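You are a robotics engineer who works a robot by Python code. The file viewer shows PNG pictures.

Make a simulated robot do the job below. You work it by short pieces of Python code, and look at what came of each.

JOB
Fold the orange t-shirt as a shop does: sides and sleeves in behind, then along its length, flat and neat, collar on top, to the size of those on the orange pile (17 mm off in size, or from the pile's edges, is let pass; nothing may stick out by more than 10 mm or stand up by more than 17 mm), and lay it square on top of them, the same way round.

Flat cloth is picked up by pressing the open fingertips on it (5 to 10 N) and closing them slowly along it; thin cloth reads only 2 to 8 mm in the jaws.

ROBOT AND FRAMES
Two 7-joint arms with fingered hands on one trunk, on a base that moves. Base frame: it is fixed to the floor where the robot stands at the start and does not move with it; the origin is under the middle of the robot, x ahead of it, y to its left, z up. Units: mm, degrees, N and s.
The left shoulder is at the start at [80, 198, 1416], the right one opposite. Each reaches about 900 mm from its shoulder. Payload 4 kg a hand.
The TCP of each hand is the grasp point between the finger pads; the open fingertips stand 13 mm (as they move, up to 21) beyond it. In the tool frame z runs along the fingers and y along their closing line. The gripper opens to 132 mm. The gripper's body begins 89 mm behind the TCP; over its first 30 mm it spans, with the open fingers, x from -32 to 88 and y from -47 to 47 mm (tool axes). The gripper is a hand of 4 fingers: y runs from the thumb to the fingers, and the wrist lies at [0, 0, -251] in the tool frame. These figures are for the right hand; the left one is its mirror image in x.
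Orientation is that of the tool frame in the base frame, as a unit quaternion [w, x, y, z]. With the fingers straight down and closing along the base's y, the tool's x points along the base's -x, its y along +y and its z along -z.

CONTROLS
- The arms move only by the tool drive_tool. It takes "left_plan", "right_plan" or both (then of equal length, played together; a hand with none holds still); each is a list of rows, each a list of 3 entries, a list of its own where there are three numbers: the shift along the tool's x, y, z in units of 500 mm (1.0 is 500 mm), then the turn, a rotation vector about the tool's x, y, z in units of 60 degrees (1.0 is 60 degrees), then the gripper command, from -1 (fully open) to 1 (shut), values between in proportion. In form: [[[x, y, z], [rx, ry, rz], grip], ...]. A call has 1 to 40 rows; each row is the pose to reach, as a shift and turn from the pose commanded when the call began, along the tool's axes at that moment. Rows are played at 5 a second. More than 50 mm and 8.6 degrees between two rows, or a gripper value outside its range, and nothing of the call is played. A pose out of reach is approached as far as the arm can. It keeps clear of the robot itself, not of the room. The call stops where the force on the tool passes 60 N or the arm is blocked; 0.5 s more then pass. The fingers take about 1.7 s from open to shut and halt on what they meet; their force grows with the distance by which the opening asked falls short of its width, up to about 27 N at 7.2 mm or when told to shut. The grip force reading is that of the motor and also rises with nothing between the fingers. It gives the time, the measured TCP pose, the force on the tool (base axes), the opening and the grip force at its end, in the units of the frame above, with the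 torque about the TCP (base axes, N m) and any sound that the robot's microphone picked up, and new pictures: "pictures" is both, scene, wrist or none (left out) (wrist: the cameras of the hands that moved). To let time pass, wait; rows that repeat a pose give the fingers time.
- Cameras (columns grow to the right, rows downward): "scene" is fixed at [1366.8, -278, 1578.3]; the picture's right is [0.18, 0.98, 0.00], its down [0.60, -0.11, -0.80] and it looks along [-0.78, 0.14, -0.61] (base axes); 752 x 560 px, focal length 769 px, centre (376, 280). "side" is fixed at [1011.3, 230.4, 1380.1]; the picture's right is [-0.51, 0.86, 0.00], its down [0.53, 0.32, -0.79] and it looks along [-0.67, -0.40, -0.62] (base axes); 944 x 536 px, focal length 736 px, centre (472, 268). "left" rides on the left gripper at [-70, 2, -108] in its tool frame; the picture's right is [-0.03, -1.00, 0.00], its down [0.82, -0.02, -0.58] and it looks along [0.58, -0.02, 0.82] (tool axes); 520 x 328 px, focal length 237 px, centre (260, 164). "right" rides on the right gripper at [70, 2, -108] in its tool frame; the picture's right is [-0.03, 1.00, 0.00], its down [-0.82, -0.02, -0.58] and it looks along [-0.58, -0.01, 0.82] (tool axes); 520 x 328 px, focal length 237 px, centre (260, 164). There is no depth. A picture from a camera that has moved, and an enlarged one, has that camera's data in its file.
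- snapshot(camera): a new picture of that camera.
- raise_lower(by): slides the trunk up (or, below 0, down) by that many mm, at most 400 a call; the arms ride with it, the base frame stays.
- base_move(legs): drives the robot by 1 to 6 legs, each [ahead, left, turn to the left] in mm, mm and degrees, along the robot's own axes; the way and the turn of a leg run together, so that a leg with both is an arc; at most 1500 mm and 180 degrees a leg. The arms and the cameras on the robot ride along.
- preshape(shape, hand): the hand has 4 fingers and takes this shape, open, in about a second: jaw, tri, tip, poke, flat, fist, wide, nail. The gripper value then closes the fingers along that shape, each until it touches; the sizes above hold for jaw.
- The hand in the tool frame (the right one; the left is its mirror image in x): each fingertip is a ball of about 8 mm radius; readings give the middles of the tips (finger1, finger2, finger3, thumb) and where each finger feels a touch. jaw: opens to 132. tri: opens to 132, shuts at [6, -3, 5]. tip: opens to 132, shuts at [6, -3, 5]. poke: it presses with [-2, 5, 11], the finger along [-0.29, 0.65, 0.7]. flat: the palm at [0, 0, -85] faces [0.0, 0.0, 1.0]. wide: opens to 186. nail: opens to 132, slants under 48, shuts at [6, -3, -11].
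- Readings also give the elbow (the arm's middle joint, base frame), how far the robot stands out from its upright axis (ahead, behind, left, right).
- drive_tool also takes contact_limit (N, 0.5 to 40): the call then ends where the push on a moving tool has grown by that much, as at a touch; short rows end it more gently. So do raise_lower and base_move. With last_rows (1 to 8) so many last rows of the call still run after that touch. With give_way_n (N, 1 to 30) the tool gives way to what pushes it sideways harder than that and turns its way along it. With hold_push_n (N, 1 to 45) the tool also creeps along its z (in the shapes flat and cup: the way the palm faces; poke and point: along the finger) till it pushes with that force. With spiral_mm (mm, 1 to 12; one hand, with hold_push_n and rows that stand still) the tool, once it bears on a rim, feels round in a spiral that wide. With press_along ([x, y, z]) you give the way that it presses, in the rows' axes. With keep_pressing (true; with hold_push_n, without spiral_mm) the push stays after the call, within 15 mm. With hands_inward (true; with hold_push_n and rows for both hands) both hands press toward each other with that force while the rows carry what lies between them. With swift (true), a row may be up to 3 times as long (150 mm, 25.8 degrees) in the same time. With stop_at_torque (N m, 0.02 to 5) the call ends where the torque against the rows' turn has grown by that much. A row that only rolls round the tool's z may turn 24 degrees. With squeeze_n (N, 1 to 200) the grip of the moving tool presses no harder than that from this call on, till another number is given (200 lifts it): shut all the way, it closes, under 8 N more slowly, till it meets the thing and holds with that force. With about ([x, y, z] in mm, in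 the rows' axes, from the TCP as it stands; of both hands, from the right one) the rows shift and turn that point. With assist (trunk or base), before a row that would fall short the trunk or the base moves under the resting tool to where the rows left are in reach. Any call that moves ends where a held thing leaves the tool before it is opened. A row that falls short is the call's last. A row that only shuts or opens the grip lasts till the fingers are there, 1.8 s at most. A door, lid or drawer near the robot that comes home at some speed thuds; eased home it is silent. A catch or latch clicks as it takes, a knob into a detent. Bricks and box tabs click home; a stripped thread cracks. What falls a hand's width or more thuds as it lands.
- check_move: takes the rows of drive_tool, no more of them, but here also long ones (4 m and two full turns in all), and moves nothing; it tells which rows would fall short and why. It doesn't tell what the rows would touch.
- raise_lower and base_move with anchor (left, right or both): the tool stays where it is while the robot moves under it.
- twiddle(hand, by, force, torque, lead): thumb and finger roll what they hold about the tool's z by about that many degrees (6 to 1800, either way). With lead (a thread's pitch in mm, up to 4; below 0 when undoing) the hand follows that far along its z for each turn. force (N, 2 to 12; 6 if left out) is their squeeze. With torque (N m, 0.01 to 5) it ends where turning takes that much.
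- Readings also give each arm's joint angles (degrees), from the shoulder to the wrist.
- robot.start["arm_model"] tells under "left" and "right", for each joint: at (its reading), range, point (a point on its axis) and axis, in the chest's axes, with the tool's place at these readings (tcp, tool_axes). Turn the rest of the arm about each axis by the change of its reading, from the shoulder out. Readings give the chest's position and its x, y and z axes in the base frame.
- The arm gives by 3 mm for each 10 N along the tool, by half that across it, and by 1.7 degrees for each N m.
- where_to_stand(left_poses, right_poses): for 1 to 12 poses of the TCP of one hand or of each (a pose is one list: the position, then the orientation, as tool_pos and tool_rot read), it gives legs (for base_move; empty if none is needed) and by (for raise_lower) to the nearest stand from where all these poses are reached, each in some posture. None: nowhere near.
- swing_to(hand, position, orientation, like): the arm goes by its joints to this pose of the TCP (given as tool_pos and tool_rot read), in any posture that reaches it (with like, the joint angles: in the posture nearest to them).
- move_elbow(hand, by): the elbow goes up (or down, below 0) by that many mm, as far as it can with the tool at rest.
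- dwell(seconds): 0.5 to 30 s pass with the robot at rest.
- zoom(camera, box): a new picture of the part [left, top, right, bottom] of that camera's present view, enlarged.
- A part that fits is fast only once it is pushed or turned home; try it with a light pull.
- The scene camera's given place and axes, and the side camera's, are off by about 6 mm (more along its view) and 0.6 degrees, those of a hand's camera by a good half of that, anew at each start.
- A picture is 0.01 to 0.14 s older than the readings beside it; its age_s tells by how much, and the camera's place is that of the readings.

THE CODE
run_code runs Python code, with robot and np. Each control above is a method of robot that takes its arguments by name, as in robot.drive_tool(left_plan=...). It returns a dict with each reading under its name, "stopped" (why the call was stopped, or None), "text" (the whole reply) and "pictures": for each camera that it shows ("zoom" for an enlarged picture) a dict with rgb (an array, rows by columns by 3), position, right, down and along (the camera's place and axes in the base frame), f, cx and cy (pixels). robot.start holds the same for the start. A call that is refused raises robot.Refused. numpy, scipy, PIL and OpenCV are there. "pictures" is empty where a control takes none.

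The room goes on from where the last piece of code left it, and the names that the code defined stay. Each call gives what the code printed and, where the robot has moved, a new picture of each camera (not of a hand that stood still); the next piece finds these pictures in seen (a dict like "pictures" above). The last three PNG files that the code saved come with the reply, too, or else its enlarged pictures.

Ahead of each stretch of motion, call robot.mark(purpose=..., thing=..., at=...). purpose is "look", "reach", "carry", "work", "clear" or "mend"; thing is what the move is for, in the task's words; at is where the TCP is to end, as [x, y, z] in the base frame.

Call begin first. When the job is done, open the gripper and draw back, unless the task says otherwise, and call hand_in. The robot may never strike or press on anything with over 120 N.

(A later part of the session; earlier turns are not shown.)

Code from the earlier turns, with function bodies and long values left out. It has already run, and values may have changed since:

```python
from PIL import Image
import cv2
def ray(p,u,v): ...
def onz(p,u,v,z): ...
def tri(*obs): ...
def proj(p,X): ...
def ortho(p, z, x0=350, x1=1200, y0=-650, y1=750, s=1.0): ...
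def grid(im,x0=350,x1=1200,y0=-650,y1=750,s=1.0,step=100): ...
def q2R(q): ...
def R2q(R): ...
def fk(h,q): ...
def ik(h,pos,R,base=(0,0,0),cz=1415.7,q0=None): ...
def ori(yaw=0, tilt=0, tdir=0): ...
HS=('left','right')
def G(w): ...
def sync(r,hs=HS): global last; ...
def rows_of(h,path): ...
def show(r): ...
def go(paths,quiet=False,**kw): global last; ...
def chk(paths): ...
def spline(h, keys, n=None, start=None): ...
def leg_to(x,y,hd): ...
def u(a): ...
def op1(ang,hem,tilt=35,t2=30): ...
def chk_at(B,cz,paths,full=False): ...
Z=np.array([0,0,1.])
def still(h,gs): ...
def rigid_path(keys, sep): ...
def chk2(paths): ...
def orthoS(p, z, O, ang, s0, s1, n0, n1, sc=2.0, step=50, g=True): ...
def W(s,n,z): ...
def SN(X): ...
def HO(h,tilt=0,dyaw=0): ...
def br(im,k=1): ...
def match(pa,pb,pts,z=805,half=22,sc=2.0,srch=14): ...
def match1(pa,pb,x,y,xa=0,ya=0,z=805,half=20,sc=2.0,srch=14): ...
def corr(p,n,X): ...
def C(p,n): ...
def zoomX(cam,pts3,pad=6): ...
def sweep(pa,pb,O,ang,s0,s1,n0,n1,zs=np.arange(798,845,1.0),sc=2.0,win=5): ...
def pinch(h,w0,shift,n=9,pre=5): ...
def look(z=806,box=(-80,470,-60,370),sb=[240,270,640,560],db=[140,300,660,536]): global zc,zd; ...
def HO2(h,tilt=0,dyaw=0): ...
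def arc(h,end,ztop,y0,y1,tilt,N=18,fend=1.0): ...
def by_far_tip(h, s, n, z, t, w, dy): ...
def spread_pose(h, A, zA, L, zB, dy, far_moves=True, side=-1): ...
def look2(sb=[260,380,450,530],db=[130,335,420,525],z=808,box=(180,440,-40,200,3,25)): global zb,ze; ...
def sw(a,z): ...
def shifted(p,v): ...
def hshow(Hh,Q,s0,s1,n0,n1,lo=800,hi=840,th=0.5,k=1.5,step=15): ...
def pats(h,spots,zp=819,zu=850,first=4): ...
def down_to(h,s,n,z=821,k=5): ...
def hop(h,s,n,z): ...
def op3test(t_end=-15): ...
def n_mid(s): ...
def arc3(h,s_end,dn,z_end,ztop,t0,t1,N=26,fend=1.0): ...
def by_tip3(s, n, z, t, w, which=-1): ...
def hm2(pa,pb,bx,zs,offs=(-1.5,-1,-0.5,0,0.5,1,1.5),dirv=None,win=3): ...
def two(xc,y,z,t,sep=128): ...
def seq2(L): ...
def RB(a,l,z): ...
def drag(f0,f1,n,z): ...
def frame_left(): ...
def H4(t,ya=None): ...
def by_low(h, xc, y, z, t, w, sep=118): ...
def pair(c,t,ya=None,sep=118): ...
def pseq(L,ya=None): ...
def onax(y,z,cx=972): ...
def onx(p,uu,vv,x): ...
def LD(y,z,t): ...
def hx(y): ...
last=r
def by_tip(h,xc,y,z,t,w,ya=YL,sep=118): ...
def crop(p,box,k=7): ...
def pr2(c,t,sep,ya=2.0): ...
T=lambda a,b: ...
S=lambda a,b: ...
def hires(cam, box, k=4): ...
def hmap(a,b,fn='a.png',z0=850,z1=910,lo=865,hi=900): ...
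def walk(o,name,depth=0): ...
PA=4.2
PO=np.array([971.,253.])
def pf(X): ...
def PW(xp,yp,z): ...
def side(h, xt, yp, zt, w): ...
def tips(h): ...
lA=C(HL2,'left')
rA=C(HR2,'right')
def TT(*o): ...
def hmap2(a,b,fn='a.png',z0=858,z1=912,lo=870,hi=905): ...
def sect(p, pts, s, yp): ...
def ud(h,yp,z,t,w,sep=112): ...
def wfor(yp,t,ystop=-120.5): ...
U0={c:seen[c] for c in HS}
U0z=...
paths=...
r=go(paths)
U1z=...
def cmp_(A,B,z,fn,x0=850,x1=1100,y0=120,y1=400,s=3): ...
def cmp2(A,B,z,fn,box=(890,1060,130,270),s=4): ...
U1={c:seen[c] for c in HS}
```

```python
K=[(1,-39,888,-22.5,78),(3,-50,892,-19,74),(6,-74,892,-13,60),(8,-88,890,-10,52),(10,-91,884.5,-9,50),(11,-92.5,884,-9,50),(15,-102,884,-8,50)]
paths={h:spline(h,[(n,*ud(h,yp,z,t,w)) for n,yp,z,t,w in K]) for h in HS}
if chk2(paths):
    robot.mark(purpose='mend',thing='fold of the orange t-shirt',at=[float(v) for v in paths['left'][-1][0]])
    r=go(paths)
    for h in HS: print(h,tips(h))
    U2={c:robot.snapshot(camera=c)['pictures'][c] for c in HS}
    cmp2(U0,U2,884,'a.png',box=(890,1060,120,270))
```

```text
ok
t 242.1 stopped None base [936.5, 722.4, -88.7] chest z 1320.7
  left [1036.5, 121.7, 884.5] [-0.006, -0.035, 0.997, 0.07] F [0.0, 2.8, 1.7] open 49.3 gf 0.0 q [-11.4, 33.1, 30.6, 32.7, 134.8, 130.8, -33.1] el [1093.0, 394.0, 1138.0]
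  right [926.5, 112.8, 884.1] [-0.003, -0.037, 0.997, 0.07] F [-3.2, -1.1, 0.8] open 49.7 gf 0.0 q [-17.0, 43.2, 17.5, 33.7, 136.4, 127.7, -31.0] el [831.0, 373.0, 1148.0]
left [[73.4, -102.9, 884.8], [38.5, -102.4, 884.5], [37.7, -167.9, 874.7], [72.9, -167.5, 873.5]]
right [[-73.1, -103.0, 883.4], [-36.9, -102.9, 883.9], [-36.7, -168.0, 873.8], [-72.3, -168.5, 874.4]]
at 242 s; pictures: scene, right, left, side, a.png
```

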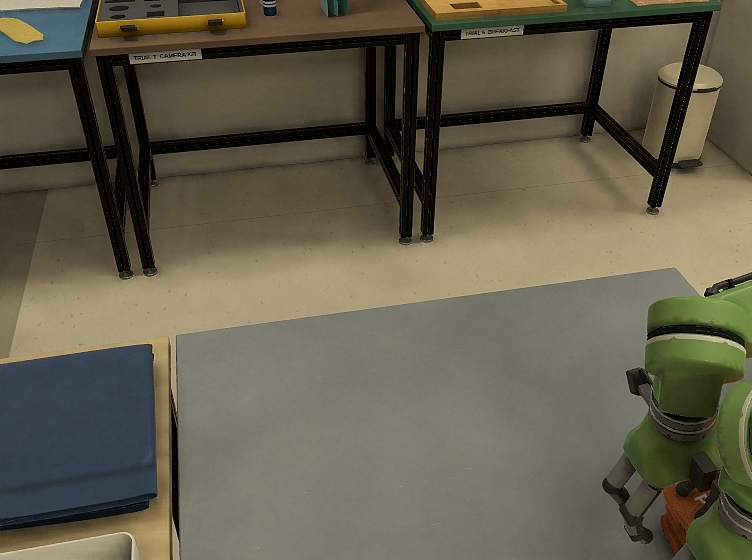

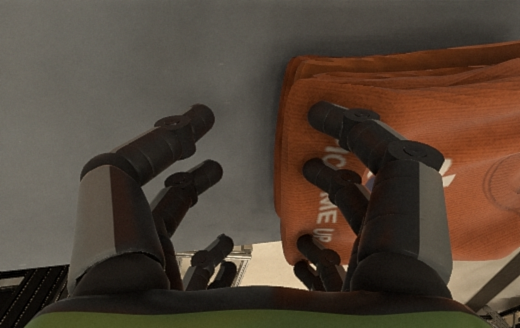

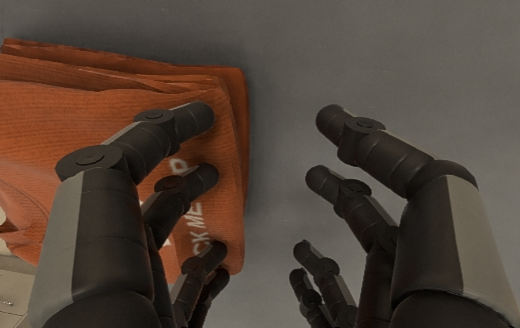

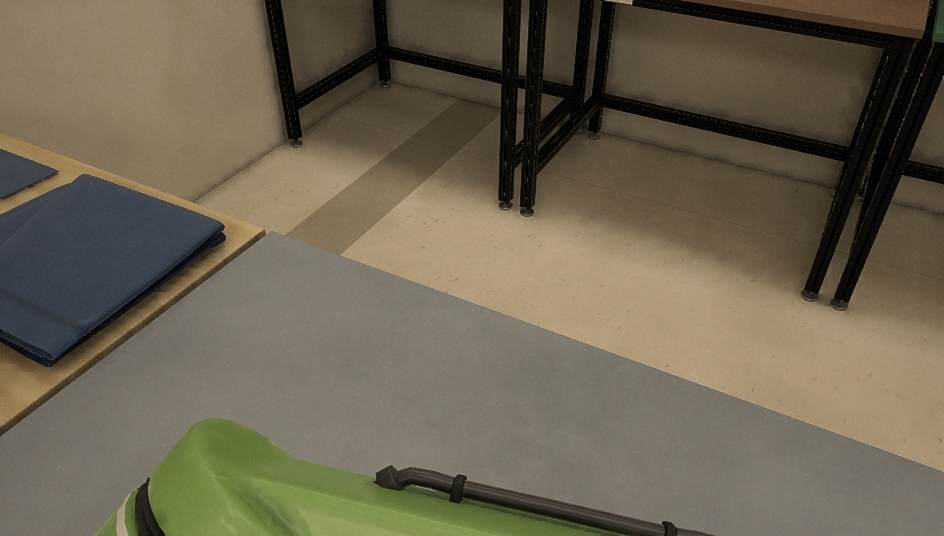

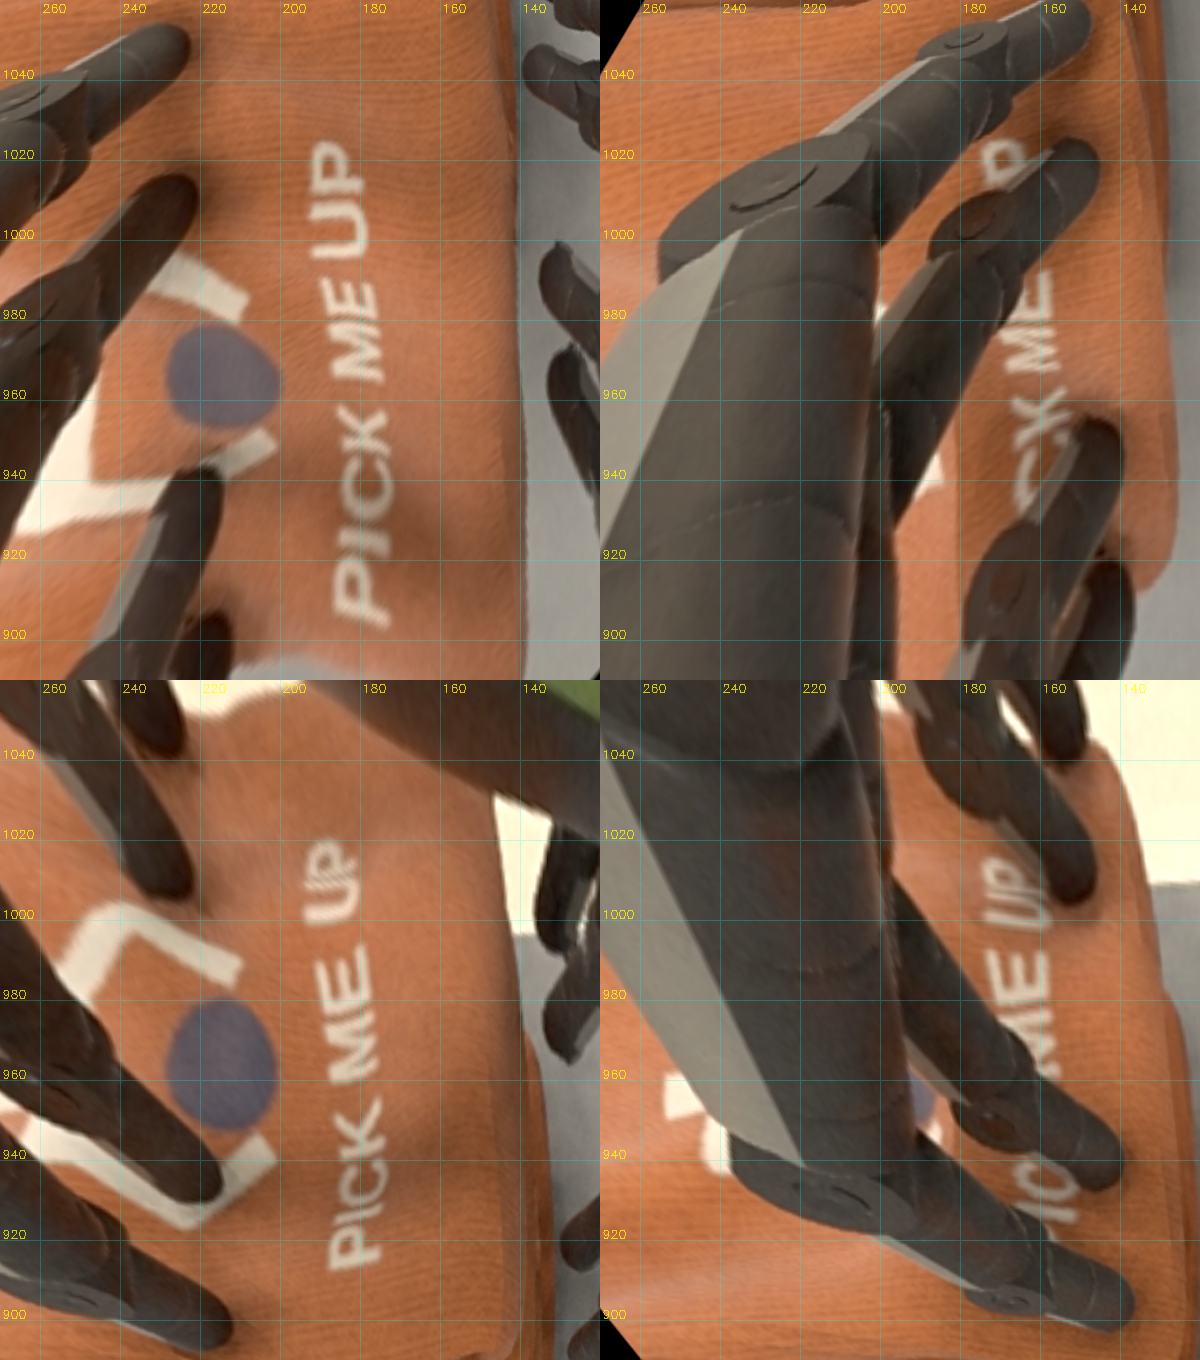

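```python
K=[(2,{h:ud(h,-102,900,-8,54)[:2] for h in HS},G(54)),(4,{h:ud(h,-92,925,-6,70,125)[:2] for h in HS},G(70)),(12,pair(PW(0,2,975),3,PA,215),G(128))]
paths={h:spline(h,[(n,*p[h],g) for n,p,g in K]) for h in HS}
if chk2(paths):
    robot.mark(purpose='clear',thing='folded orange t-shirt',at=[float(v) for v in paths['left'][-1][0]])
    r=go(paths)
    HL3=hires('left',(125,76,395,256));HR3=hires('right',(125,76,395,256))
    Image.fromarray(br(HL3['rgb'],1.25)).save('b.png');Image.fromarray(br(HR3['rgb'],1.25)).save('c.png')
    zs=robot.zoom(camera='scene',box=[632,440,752,560])['pictures']['zoom'];S3=zs
    Image.fromarray(br(zs['rgb'],1.5)).save('a.png')
```

```text
ok
t 245.7 stopped None base [936.5, 722.4, -88.7] chest z 1325.3
  left [1078.3, 264.1, 975.5] [0.0, -0.038, 0.999, -0.028] F [0.8, 0.2, 0.4] open 127.3 gf 0.1 q [-10.8, -26.7, 84.6, 60.0, 115.2, 152.7, -50.8] el [1124.0, 563.0, 1117.0]
  right [863.8, 247.4, 974.8] [0.001, -0.038, 0.999, -0.027] F [-2.5, 0.0, -0.9] open 127.1 gf 0.0 q [-16.2, -16.6, 73.5, 63.7, 107.6, 161.2, -58.8] el [777.0, 531.0, 1103.0]
at 246 s; pictures: scene, right, left, side, b.png, c.png, a.png
```

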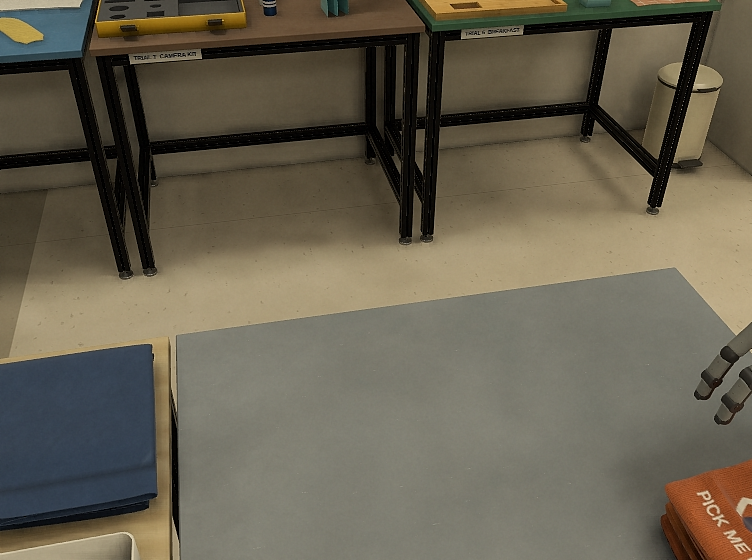

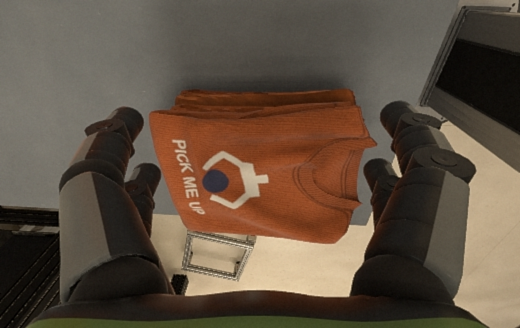

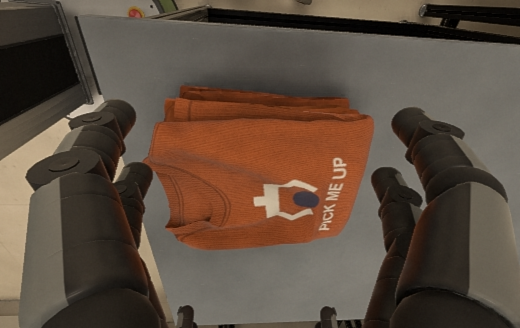

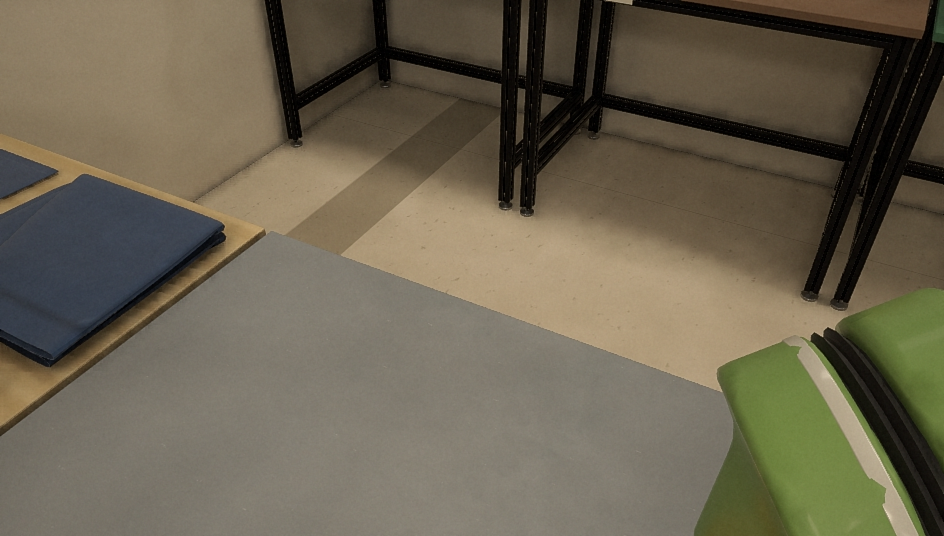

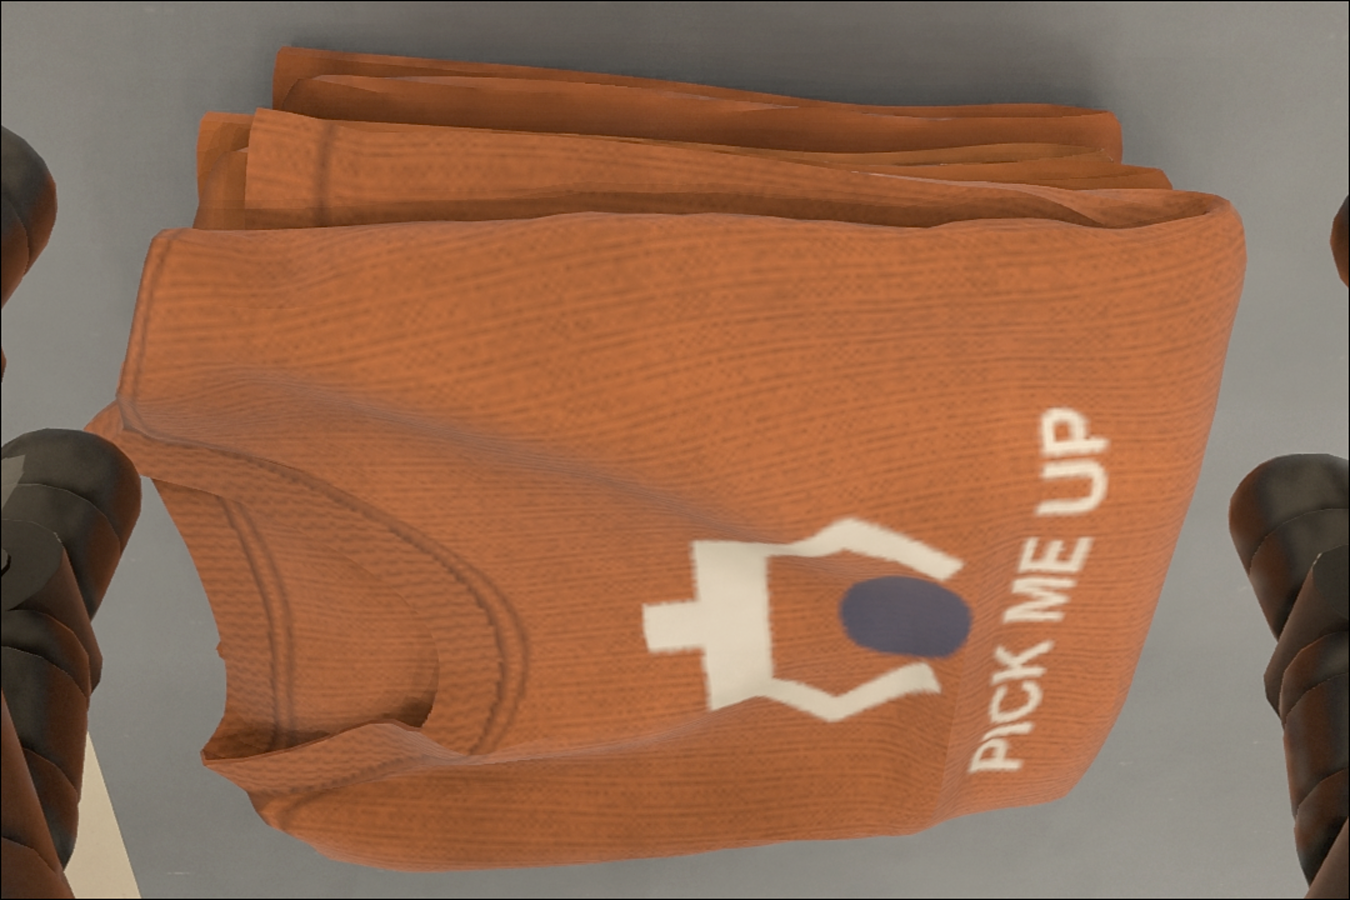

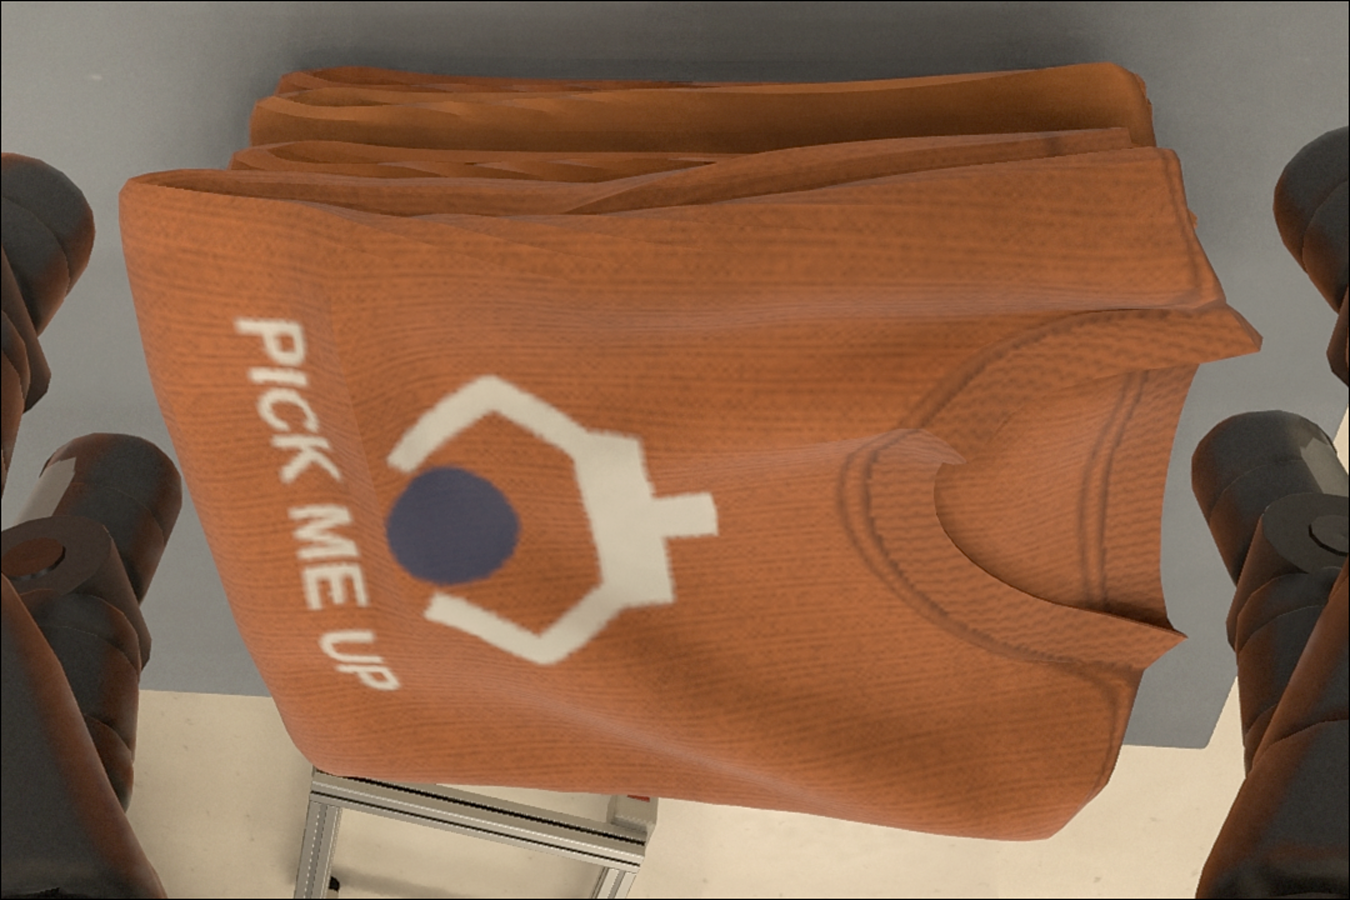

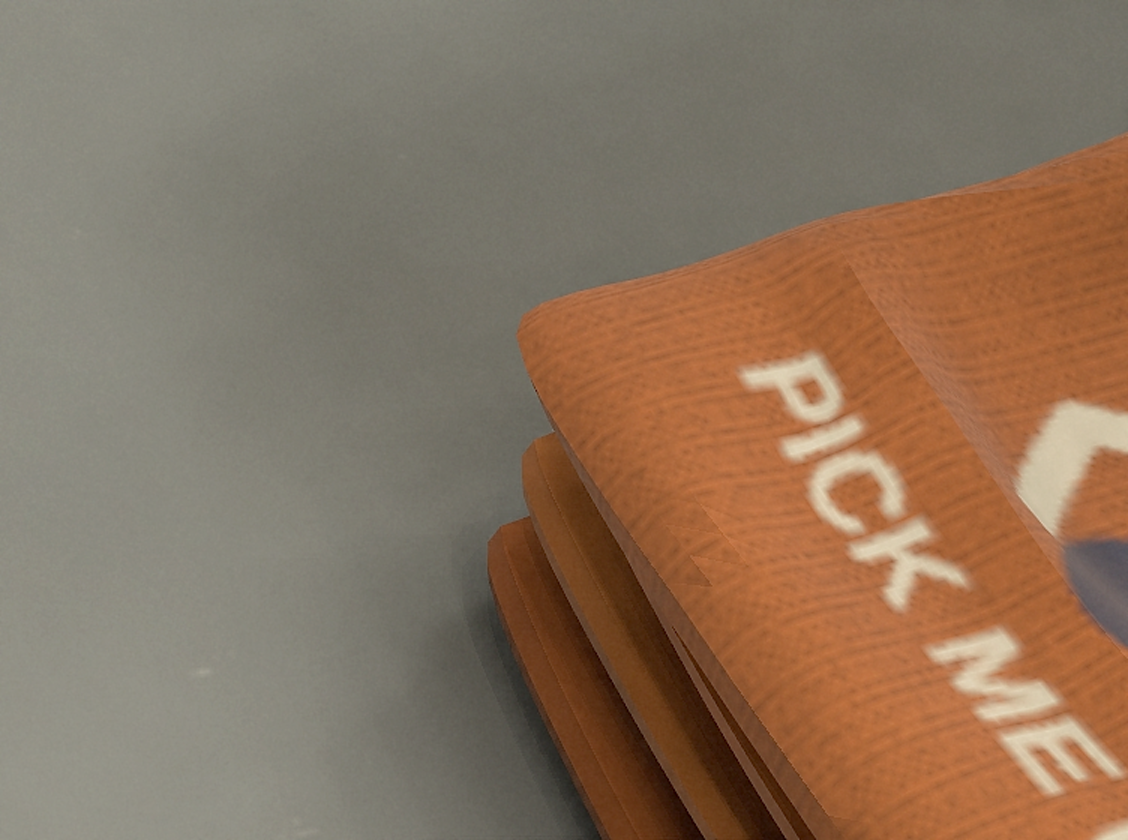

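```python
lB=C(HL3,'left');rB=C(HR3,'right');sB=C(S3,'scene');k=1.25
F=dict(tip_near=((203,760),(1262,343)),neck_far=((118,402),(1143,672)),sh_far=((160,232),(1108,783)),sh_near_neck=((265,822),(1225,303)),
 logo_top1=((642,606),(718,533)),logo_top2=((648,654),(712,492)),logo_b1=((693,541),(675,602)),logo_b2=((711,709),(640,437)),
 logo_e1=((850,518),(548,665)),logo_e2=((832,722),(492,375)),logo_f1=((962,566),(425,617)),logo_f2=((941,691),(389,461)),
 P=((1018,769),(236,320)),UP=((1042,410),(398,690)),neck_seam=((528,665),(838,495)),neck_peak=((388,724),(952,466)),nose_far=((1218,207),(320,768)))
for n,(a,b) in F.items(): print(n,*TT((lB,*a,k),(rB,*b,k)))
print('far tip',[pf(onz(rB,1187/k,636/k,z))+[z] for z in (864,870)])
print('nose near',TT((rB,124,187,k),(sB,524,312,1.5)),'P',TT((rB,236,320,k),(sB,739,369,1.5)))
print('pile2 corner',TT((rB,256,103,k),(sB,535,441,1.5)))
print('nose outline L',[pf(onz(lB,a/k,b/k,876)) for a,b in ((1240,225),(1246,265),(1215,420),(1170,570),(1120,715),(1075,790))])
print('nose outline R',[pf(onz(rB,a/k,b/k,876)) for a,b in ((120,200),(140,320),(185,480),(240,640),(300,748))])
for z in (868,):
    print('hem far',z,[pf(onz(lB,a/k,b/k,z)) for a,b in ((258,109),(335,121),(450,128),(600,137),(750,155),(900,175),(1100,190))])
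    print('hem near',z,[pf(onz(rB,a/k,b/k,z)) for a,b in ((1125,128),(1000,135),(850,142),(720,160),(600,181),(400,178),(200,170))])
for z in (880,888):
    print('top far',z,[pf(onz(lB,a/k,b/k,z)) for a,b in ((160,232),(300,230),(450,222),(600,212),(750,215),(920,228),(1100,225))])
    print('top near',z,[pf(onz(rB,a/k,b/k,z)) for a,b in ((1172,150),(1000,168),(850,190),(650,213),(450,215),(300,200))])
outl={'near<-L':(lB,[(280,830),(340,860),(430,871),(560,864),(700,853),(820,840),(910,833),(960,813),(1065,797)],k),
 'far<-R':(rB,[(330,772),(500,785),(650,797),(800,812),(950,832),(1040,840),(1075,815),(1108,783)],k)}
for yp in (-60,-40,-20,0,20,40,60,80): print(yp,np.round([sect(*outl[n],yp)[:,0]@[25/45,20/45] for n in outl],1))
hmap2(lB,rB,'a.png',z0=862,z1=915);
```

```text
tip_near [-58.7, 110.1, 882.2] [0.0, 0.0]
neck_far [41.2, 109.7, 874.2] [0.2, 0.2]
sh_far [78.3, 100.1, 876.4] [7.4, 7.4]
sh_near_neck [-72.3, 96.3, 890.9] [0.8, 0.8]
logo_top1 [-8.5, 3.4, 883.5] [0.5, 0.5]
logo_top2 [-21.7, 2.1, 885.6] [0.7, 0.7]
logo_b1 [11.6, -6.9, 884.9] [0.9, 0.9]
logo_b2 [-37.7, -12.9, 888.2] [0.8, 0.8]
logo_e1 [24.9, -37.3, 893.7] [1.6, 1.6]
logo_e2 [-49.0, -43.9, 883.0] [1.0, 1.0]
logo_f1 [10.8, -64.1, 893.1] [0.8, 0.8]
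logo_f2 [-31.3, -66.8, 889.7] [1.1, 1.1]
P [-63.7, -93.0, 887.0] [0.8, 0.8]
UP [45.0, -77.4, 884.5] [0.3, 0.3]
neck_seam [-22.9, 29.4, 887.2] [0.4, 0.4]
neck_peak [-34.3, 56.4, 892.7] [4.7, 4.7]
nose_far [85.7, -106.9, 876.7] [0.9, 0.9]
far tip [[38.5, 122.9, 864], [32.7, 119.9, 870]]
nose near ([-87.7, -112.6, 876.9], [0.0, 0.0]) P ([-63.5, -92.3, 886.5], [0.1, 0.1])
pile2 corner ([-89.9, -99.4, 836.8], [0.5, 0.5])
nose outline L [[81.9, -111.7], [73.3, -115.6], [36.2, -120.5], [-6.9, -122.4], [-57.2, -123.0], [-87.3, -117.8]]
nose outline R [[-84.6, -114.8], [-57.3, -118.6], [-14.7, -120.2], [37.2, -119.4], [78.8, -112.2]]
hem far 868 [[100.2, 73.0], [98.1, 59.7], [96.9, 39.0], [95.4, 11.6], [92.2, -16.6], [88.3, -45.9], [85.5, -86.0]]
hem near 868 [[-96.7, 80.0], [-95.3, 57.0], [-93.8, 28.8], [-90.1, 3.9], [-85.6, -19.9], [-86.1, -60.2], [-87.6, -100.9]]
top far 880 [[81.7, 90.7], [82.1, 65.9], [83.8, 38.9], [85.9, 11.7], [85.4, -15.8], [82.9, -47.9], [83.6, -82.1]]
top near 880 [[-97.2, 85.2], [-93.7, 55.3], [-89.2, 28.4], [-84.3, -9.1], [-83.7, -47.8], [-86.6, -76.7]]
top far 888 [[85.5, 87.6], [85.9, 63.8], [87.5, 37.8], [89.5, 11.7], [89.1, -14.7], [86.7, -45.5], [87.4, -78.4]]
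top near 888 [[-100.4, 82.3], [-97.0, 53.5], [-92.7, 27.7], [-88.0, -8.4], [-87.4, -45.6], [-90.2, -73.3]]
-60 [-85.1  73.4]
-40 [-87.5  74.8]
-20 [-90.   76.2]
0 [-91.9  78. ]
20 [-93.5  80. ]
40 [-94.4  82.8]
60 [-94.1  85.7]
80 [-86.2  87.1]
at 246 s; pictures: a.png
```

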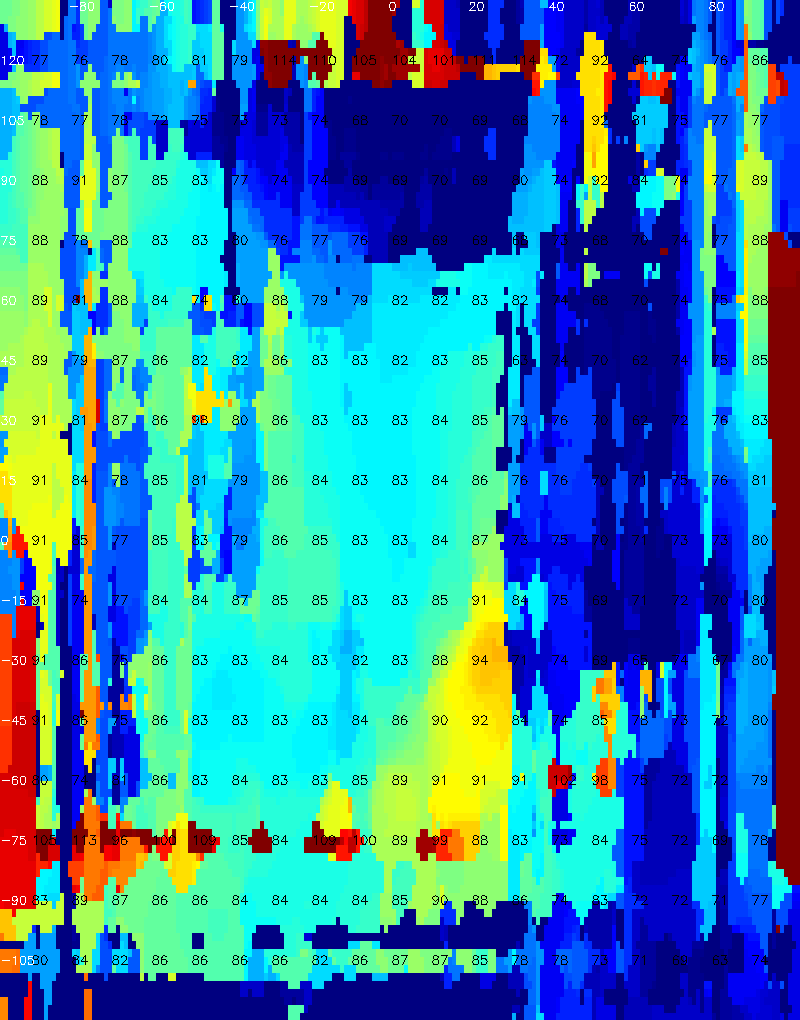

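```python
def po(p,z,box=(-110,110,-135,140),s=3):
    xs=np.arange(box[0],box[1],1/s);ys=np.arange(box[3],box[2],-1/s);Xg,Yg=np.meshgrid(xs,ys)
    B=np.array([*PO,z])+Xg[...,None]*u(PA)+Yg[...,None]*u(PA+90)
    uv=proj(p,B).astype(np.float32);im=br(cv2.remap(p['rgb'],uv[...,0],uv[...,1],cv2.INTER_LINEAR));ov=im.copy()
    for x in range(-100,101,20):
        if box[0]<x<box[1]: c=int((x-box[0])*s);cv2.line(ov,(c,0),(c,im.shape[0]),(0,255,255),1);cv2.putText(im,str(x),(c+2,12),0,0.4,(255,255,0),1)
    for y in range(-120,140,20):
        if box[2]<y<box[3]: c=int((box[3]-y)*s);cv2.line(ov,(0,c),(im.shape[1],c),(0,255,255),1);cv2.putText(im,str(y),(2,c-2),0,0.4,(255,255,0),1)
    return cv2.addWeighted(im,0.75,ov,0.25,0)
bx=(-110,110,30,140)
Image.fromarray(np.vstack([np.hstack([po(a,869,bx),po(b,869,bx)]) for a,b in ((lA,rA),(lB,rB))])).save('a.png')
```

```text
at 246 s; pictures: a.png
```

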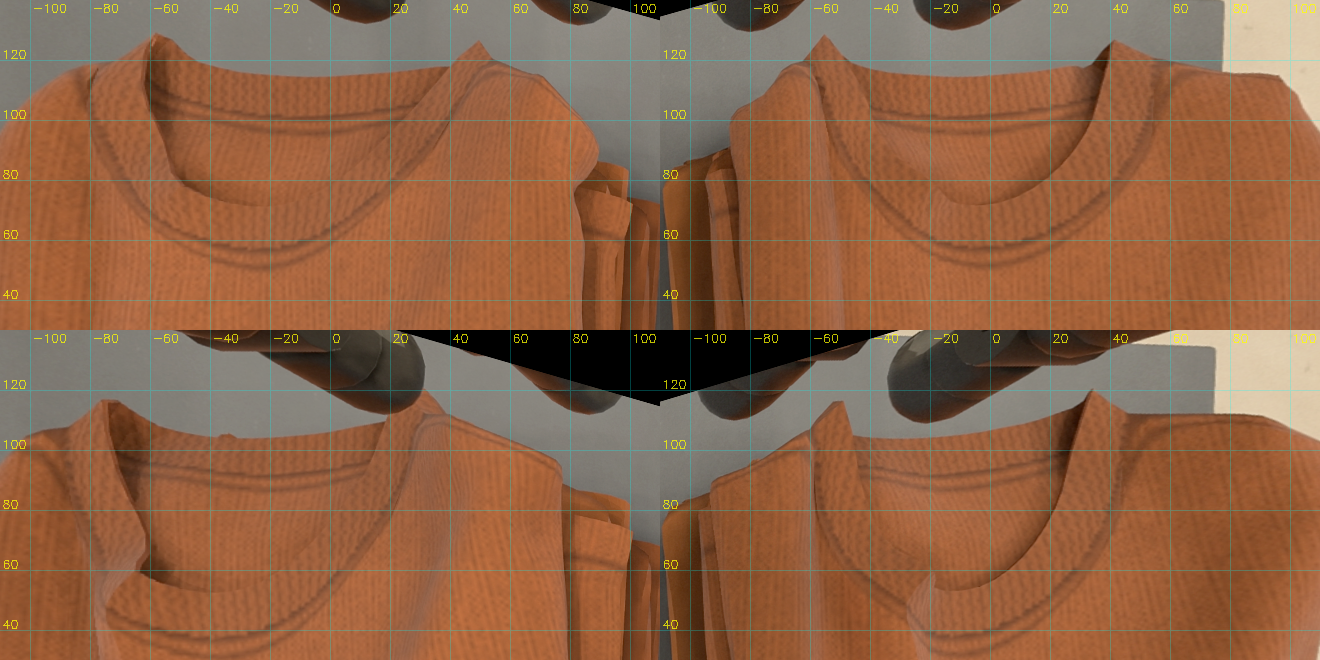

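```python
def wedge(h,xt,yp,zt,tau,w,camy=1):
    # the outer (lower) fingertips at |x|=xt, yp, zt in the pile frame; wrist leaning outward by tau
    sg=1 if h=='left' else -1
    R=ori(PA+90*sg*camy,tau,PA+(0 if sg>0 else 180));o=sg*u(PA);t=np.radians(tau)
    c=np.cos(t)*o-np.sin(t)*Z;zt_=-np.sin(t)*o-np.cos(t)*Z
    return (PW(sg*xt,yp,zt)-(w/2+8)*c-5*zt_,R,G(w))
for h in HS:
  for camy in (1,-1):
    p=wedge(h,110,46,885,45,50,camy);print(h,camy,np.round(p[0]),'cam',np.round(p[0]+p[1].apply([-70 if h=='left' else 70,2,-108])))
    for cz in (1325,1400):
        chk_at(last['robot x, y, heading'],cz,{h:[wedge(h,115,46,920,25,50,camy),p,wedge(h,70,46,880,48,50,camy),wedge(h,72,46,890,65,10,camy)]})
```

```text
left 1 [1058.  305.  912.] cam [1127.  381.  990.]
[936.5, 722.4, -88.7] 1325 {'left hand would fall short': 'row 3, 4 (row 3: joint 5 at its end (1 is at the shoulder); short by 36.0 mm and 3.0 degrees; another posture of the arm reaches the last pose; with assist the robot looks for a place from which the rows are in reach)'}
[936.5, 722.4, -88.7] 1400 {'left hand would fall short': 'row 2, 3, 4 (row 2: joint 5 at its end (1 is at the shoulder); short by 13.0 mm and 10.0 degrees; another posture of the arm reaches the last pose; with assist the robot looks for a place from which the rows are in reach)'}
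left -1 [1058.  305.  912.] cam [1140.  241.  987.]
[936.5, 722.4, -88.7] 1325 {'left hand would fall short': 'row 3, 4 (row 3: joint 5 at its end (1 is at the shoulder); short by 36.0 mm and 3.0 degrees; another posture of the arm reaches the last pose; with assist the robot looks for a place from which the rows are in reach)'}
[936.5, 722.4, -88.7] 1400 {'left hand would fall short': 'row 2, 3, 4 (row 2: joint 5 at its end (1 is at the shoulder); short by 13.0 mm and 10.0 degrees; another posture of the arm reaches the last pose; with assist the robot looks for a place from which the rows are in reach)'}
right 1 [878. 292. 912.] cam [798. 357. 990.]
[936.5, 722.4, -88.7] 1325 {'right hand would fall short': 'row 3, 4 (row 3: joint 5 at its end (1 is at the shoulder); short by 35.0 mm and 4.0 degrees; another posture of the arm reaches the last pose; with assist the robot looks for a place from which the rows are in reach)'}
[936.5, 722.4, -88.7] 1400 {'right hand would fall short': 'row 2, 3, 4 (row 2: joint 5 at its end (1 is at the shoulder); short by 13.0 mm and 10.0 degrees; another posture of the arm reaches the last pose; with assist the robot looks for a place from which the rows are in reach)'}
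right -1 [878. 292. 912.] cam [805. 217. 987.]
[936.5, 722.4, -88.7] 1325 {'right hand would fall short': 'row 3, 4 (row 3: joint 5 at its end (1 is at the shoulder); short by 35.0 mm and 4.0 degrees; another posture of the arm reaches the last pose; with assist the robot looks for a place from which the rows are in reach)'}
[936.5, 722.4, -88.7] 1400 {'right hand would fall short': 'row 2, 3, 4 (row 2: joint 5 at its end (1 is at the shoulder); short by 16.0 mm and 12.0 degrees; another posture of the arm reaches the last pose; with assist the robot looks for a place from which the rows are in reach)'}
at 246 s; pictures: scene, side
```

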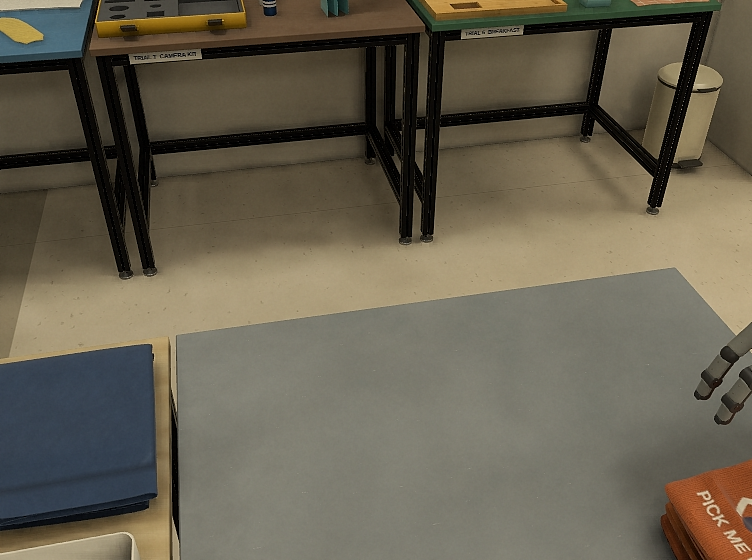

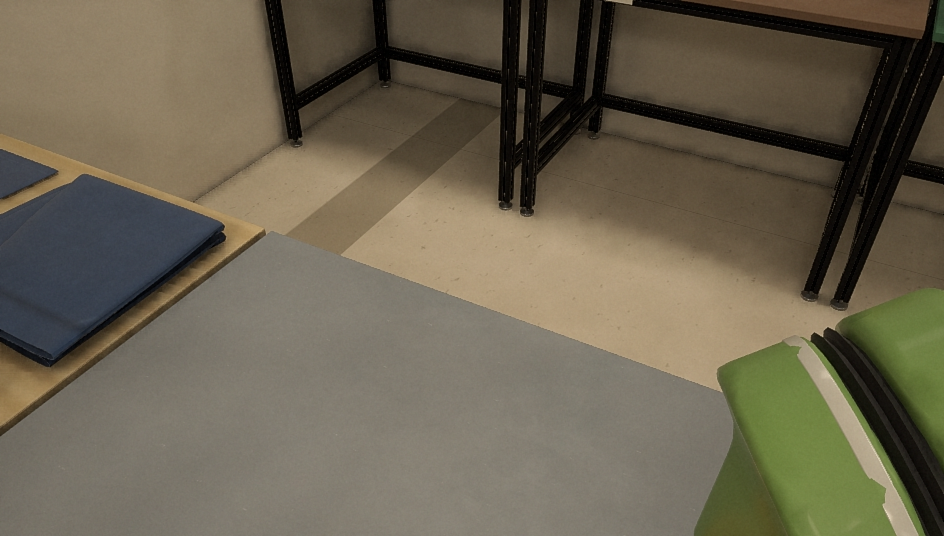

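```python
for cz in (1280,1240,1200):
  for h in HS:
    chk_at(last['robot x, y, heading'],cz,{h:[wedge(h,125,46,925,20,50),wedge(h,110,46,885,45,50),wedge(h,70,46,880,48,50),wedge(h,72,46,890,62,10)]})
am=robot.start['arm_model']['left'];print(am)
```

```text
[936.5, 722.4, -88.7] 1280 {'left hand would fall short': 'row 3, 4 (row 3: joint 5 at its end (1 is at the shoulder); short by 13.0 mm and 1.0 degrees; another posture of the arm reaches the last pose; with assist the robot looks for a place from which the rows are in reach)'}
[936.5, 722.4, -88.7] 1280 {'right hand would fall short': 'row 3, 4 (row 3: joint 5 at its end (1 is at the shoulder); short by 17.0 mm and 1.0 degrees; another posture of the arm reaches the last pose; with assist the robot looks for a place from which the rows are in reach)'}
[936.5, 722.4, -88.7] 1240 {'left hand would fall short': 'row 1, 4 (row 1: joint 3, 6 at its end (1 is at the shoulder); short by 29.0 mm and 37.0 degrees; another posture of the arm reaches the last pose; with assist the robot looks for a place from which the rows are in reach)'}
[936.5, 722.4, -88.7] 1240 {'right hand would fall short': 'row 4 (row 4: joint 5, 6 at its end (1 is at the shoulder); short by 18.0 mm and 14.0 degrees; another posture of the arm reaches the last pose; with assist the robot looks for a place from which the rows are in reach)'}
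[936.5, 722.4, -88.7] 1200 {'left hand would fall short': 'row 1, 2, 4 (row 1: joint 3, 6 at its end (1 is at the shoulder); short by 69.0 mm and 61.0 degrees; another posture of the arm reaches the last pose; with assist the robot looks for a place from which the rows are in reach)'}
[936.5, 722.4, -88.7] 1200 {'right hand would fall short': 'row 1, 2, 4 (row 1: joint 3, 6 at its end (1 is at the shoulder); short by 59.0 mm and 52.0 degrees; another posture of the arm reaches the last pose; with assist the robot looks for a place from which the rows are in reach)'}
{'at': [-29.01, -55.5, 83.89, 88.23, 110.77, 158.55, -130.23], 'range': [[-107.0, 107.0], [-66.0, 124.0], [-26.0, 95.0], [2.0, 147.0], [-164.0, 164.0], [-164.0, 164.0], [-172.0, 172.0]], 'point': [[78.7, 197.8, 100.2], [78.8, 197.8, 0.2], [-42.2, 264.9, -95.1], [55.5, 210.8, -225.6], [145.9, 160.6, -213.9], [308.1, 70.7, -120.8], [308.1, 70.7, -190.8]], 'axis': [[-0.0009, 0.0002, 1.0], [-0.4849, -0.8746, -0.0002], [-0.4849, -0.8746, -0.0002], [-0.4849, -0.8746, -0.0002], [-0.7814, 0.4334, -0.449], [-0.5599, 0.6615, 0.4989], [-0.0011, 0.0009, 1.0]], 'slides': [False, False, False, False, False, False, False], 'tcp': [308.3, 70.5, -372.1], 'tool_axes': [[-1.0, -0.0002, -0.0011], [-0.0002, 1.0, -0.0009], [0.0011, -0.0009, -1.0]]}
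at 246 s; pictures: scene, side
```

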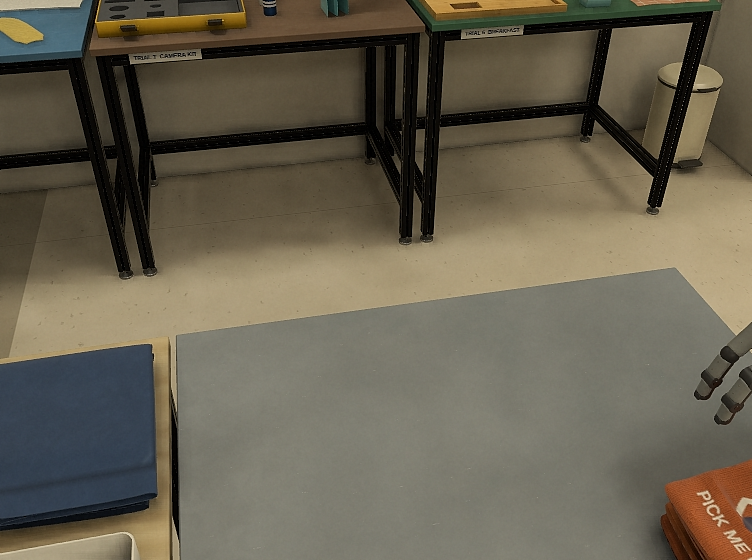

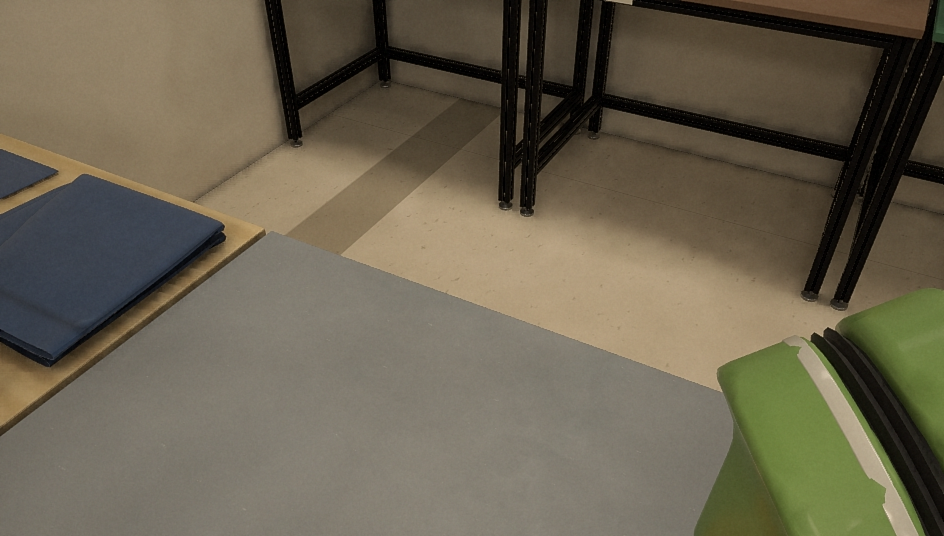

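```python
okk=True
for h in HS:
    r=chk_at(last['robot x, y, heading'],1265,{h:[wedge(h,118,46,885,40,50),wedge(h,68,46,878,41,50),wedge(h,70,46,892,42,6)]});okk&=not any('short' in k for k in r)
dzt=last['chest position'][2]-1265
paths={h:spline(h,[(17,*wedge(h,118,46,883+dzt,40,50))]) for h in HS}
if chk2(paths) and okk:
    robot.mark(purpose='mend',thing='side flaps of the orange t-shirt',at=[float(v) for v in wedge('left',118,46,883,40,50)[0]])
    r=go(paths)
    r=robot.raise_lower(by=1265-r['chest position'][2]);sync(r);show(r)
    for h in HS: print(h,tips(h))
```

```text
[936.5, 722.4, -88.7] 1265 ok
[936.5, 722.4, -88.7] 1265 ok
ok
t 250.5 stopped None base [936.5, 722.4, -88.7] chest z 1323.2
  left [1063.0, 305.7, 968.3] [0.254, 0.687, -0.639, -0.234] F [-1.3, 2.7, -0.1] open 49.1 gf 0.0 q [13.5, -29.7, 67.0, 77.4, 159.3, 154.3, 33.3] el [1150.0, 602.0, 1066.0]
  right [872.0, 292.5, 968.0] [0.235, 0.638, 0.689, 0.251] F [-1.2, 1.2, 1.7] open 50.4 gf 0.1 q [6.7, -26.5, 67.7, 72.7, 161.7, 150.7, 36.4] el [737.0, 575.0, 1070.0]
t 251.7 stopped None base [936.5, 722.3, -88.7] chest z 1267.2
  left [1063.0, 306.5, 910.1] [0.254, 0.687, -0.639, -0.234] F [0.4, 1.3, -0.6] open 49.3 gf 0.0 q [13.5, -29.8, 66.6, 77.6, 159.6, 153.8, 33.5] el [1150.0, 603.0, 1009.0]
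  right [872.3, 293.1, 910.1] [0.235, 0.637, 0.69, 0.251] F [-0.8, 0.2, 1.3] open 50.4 gf 0.0 q [6.7, -25.6, 65.7, 74.1, 161.3, 151.3, 36.3] el [737.0, 575.0, 1011.0]
left [[67.1, 65.1, 927.1], [67.6, 28.7, 927.1], [117.2, 28.0, 885.4], [116.8, 65.2, 885.5]]
right [[-66.4, 65.0, 927.9], [-66.5, 29.4, 928.6], [-117.0, 29.7, 884.5], [-117.8, 65.4, 884.2]]
at 252 s; pictures: scene, right, left, side
```

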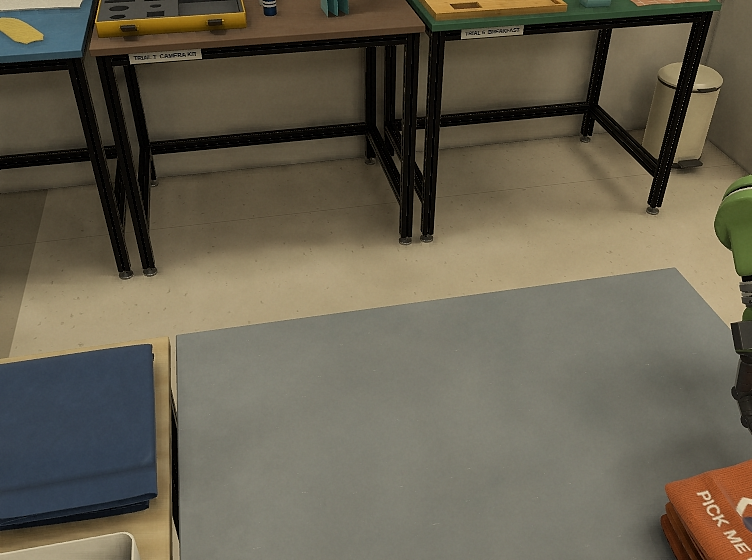

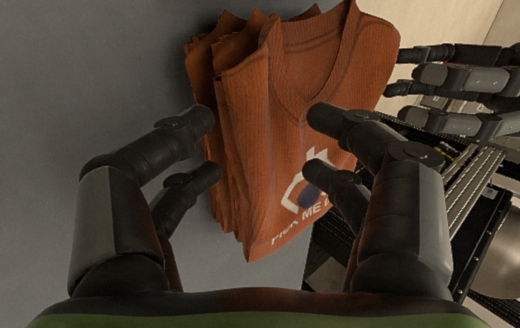

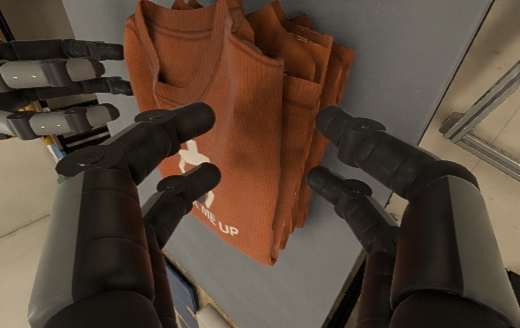

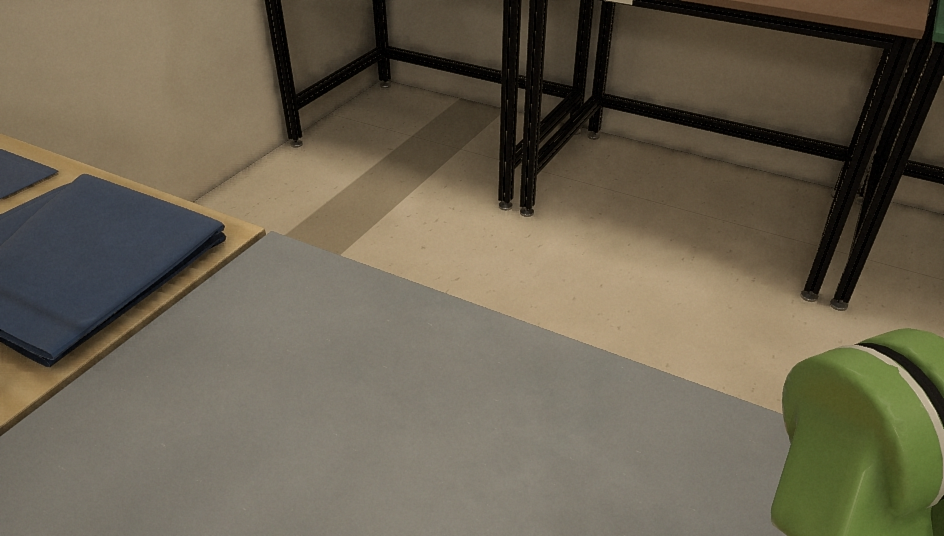

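```python
W0={c:seen[c] for c in HS}
WL=hires('left',(120,0,380,170));WR=hires('right',(160,0,420,170))
Image.fromarray(br(WL['rgb'],1.3)).save('a.png');Image.fromarray(br(WR['rgb'],1.3)).save('b.png')
```

```text
at 252 s; pictures: a.png, b.png
```

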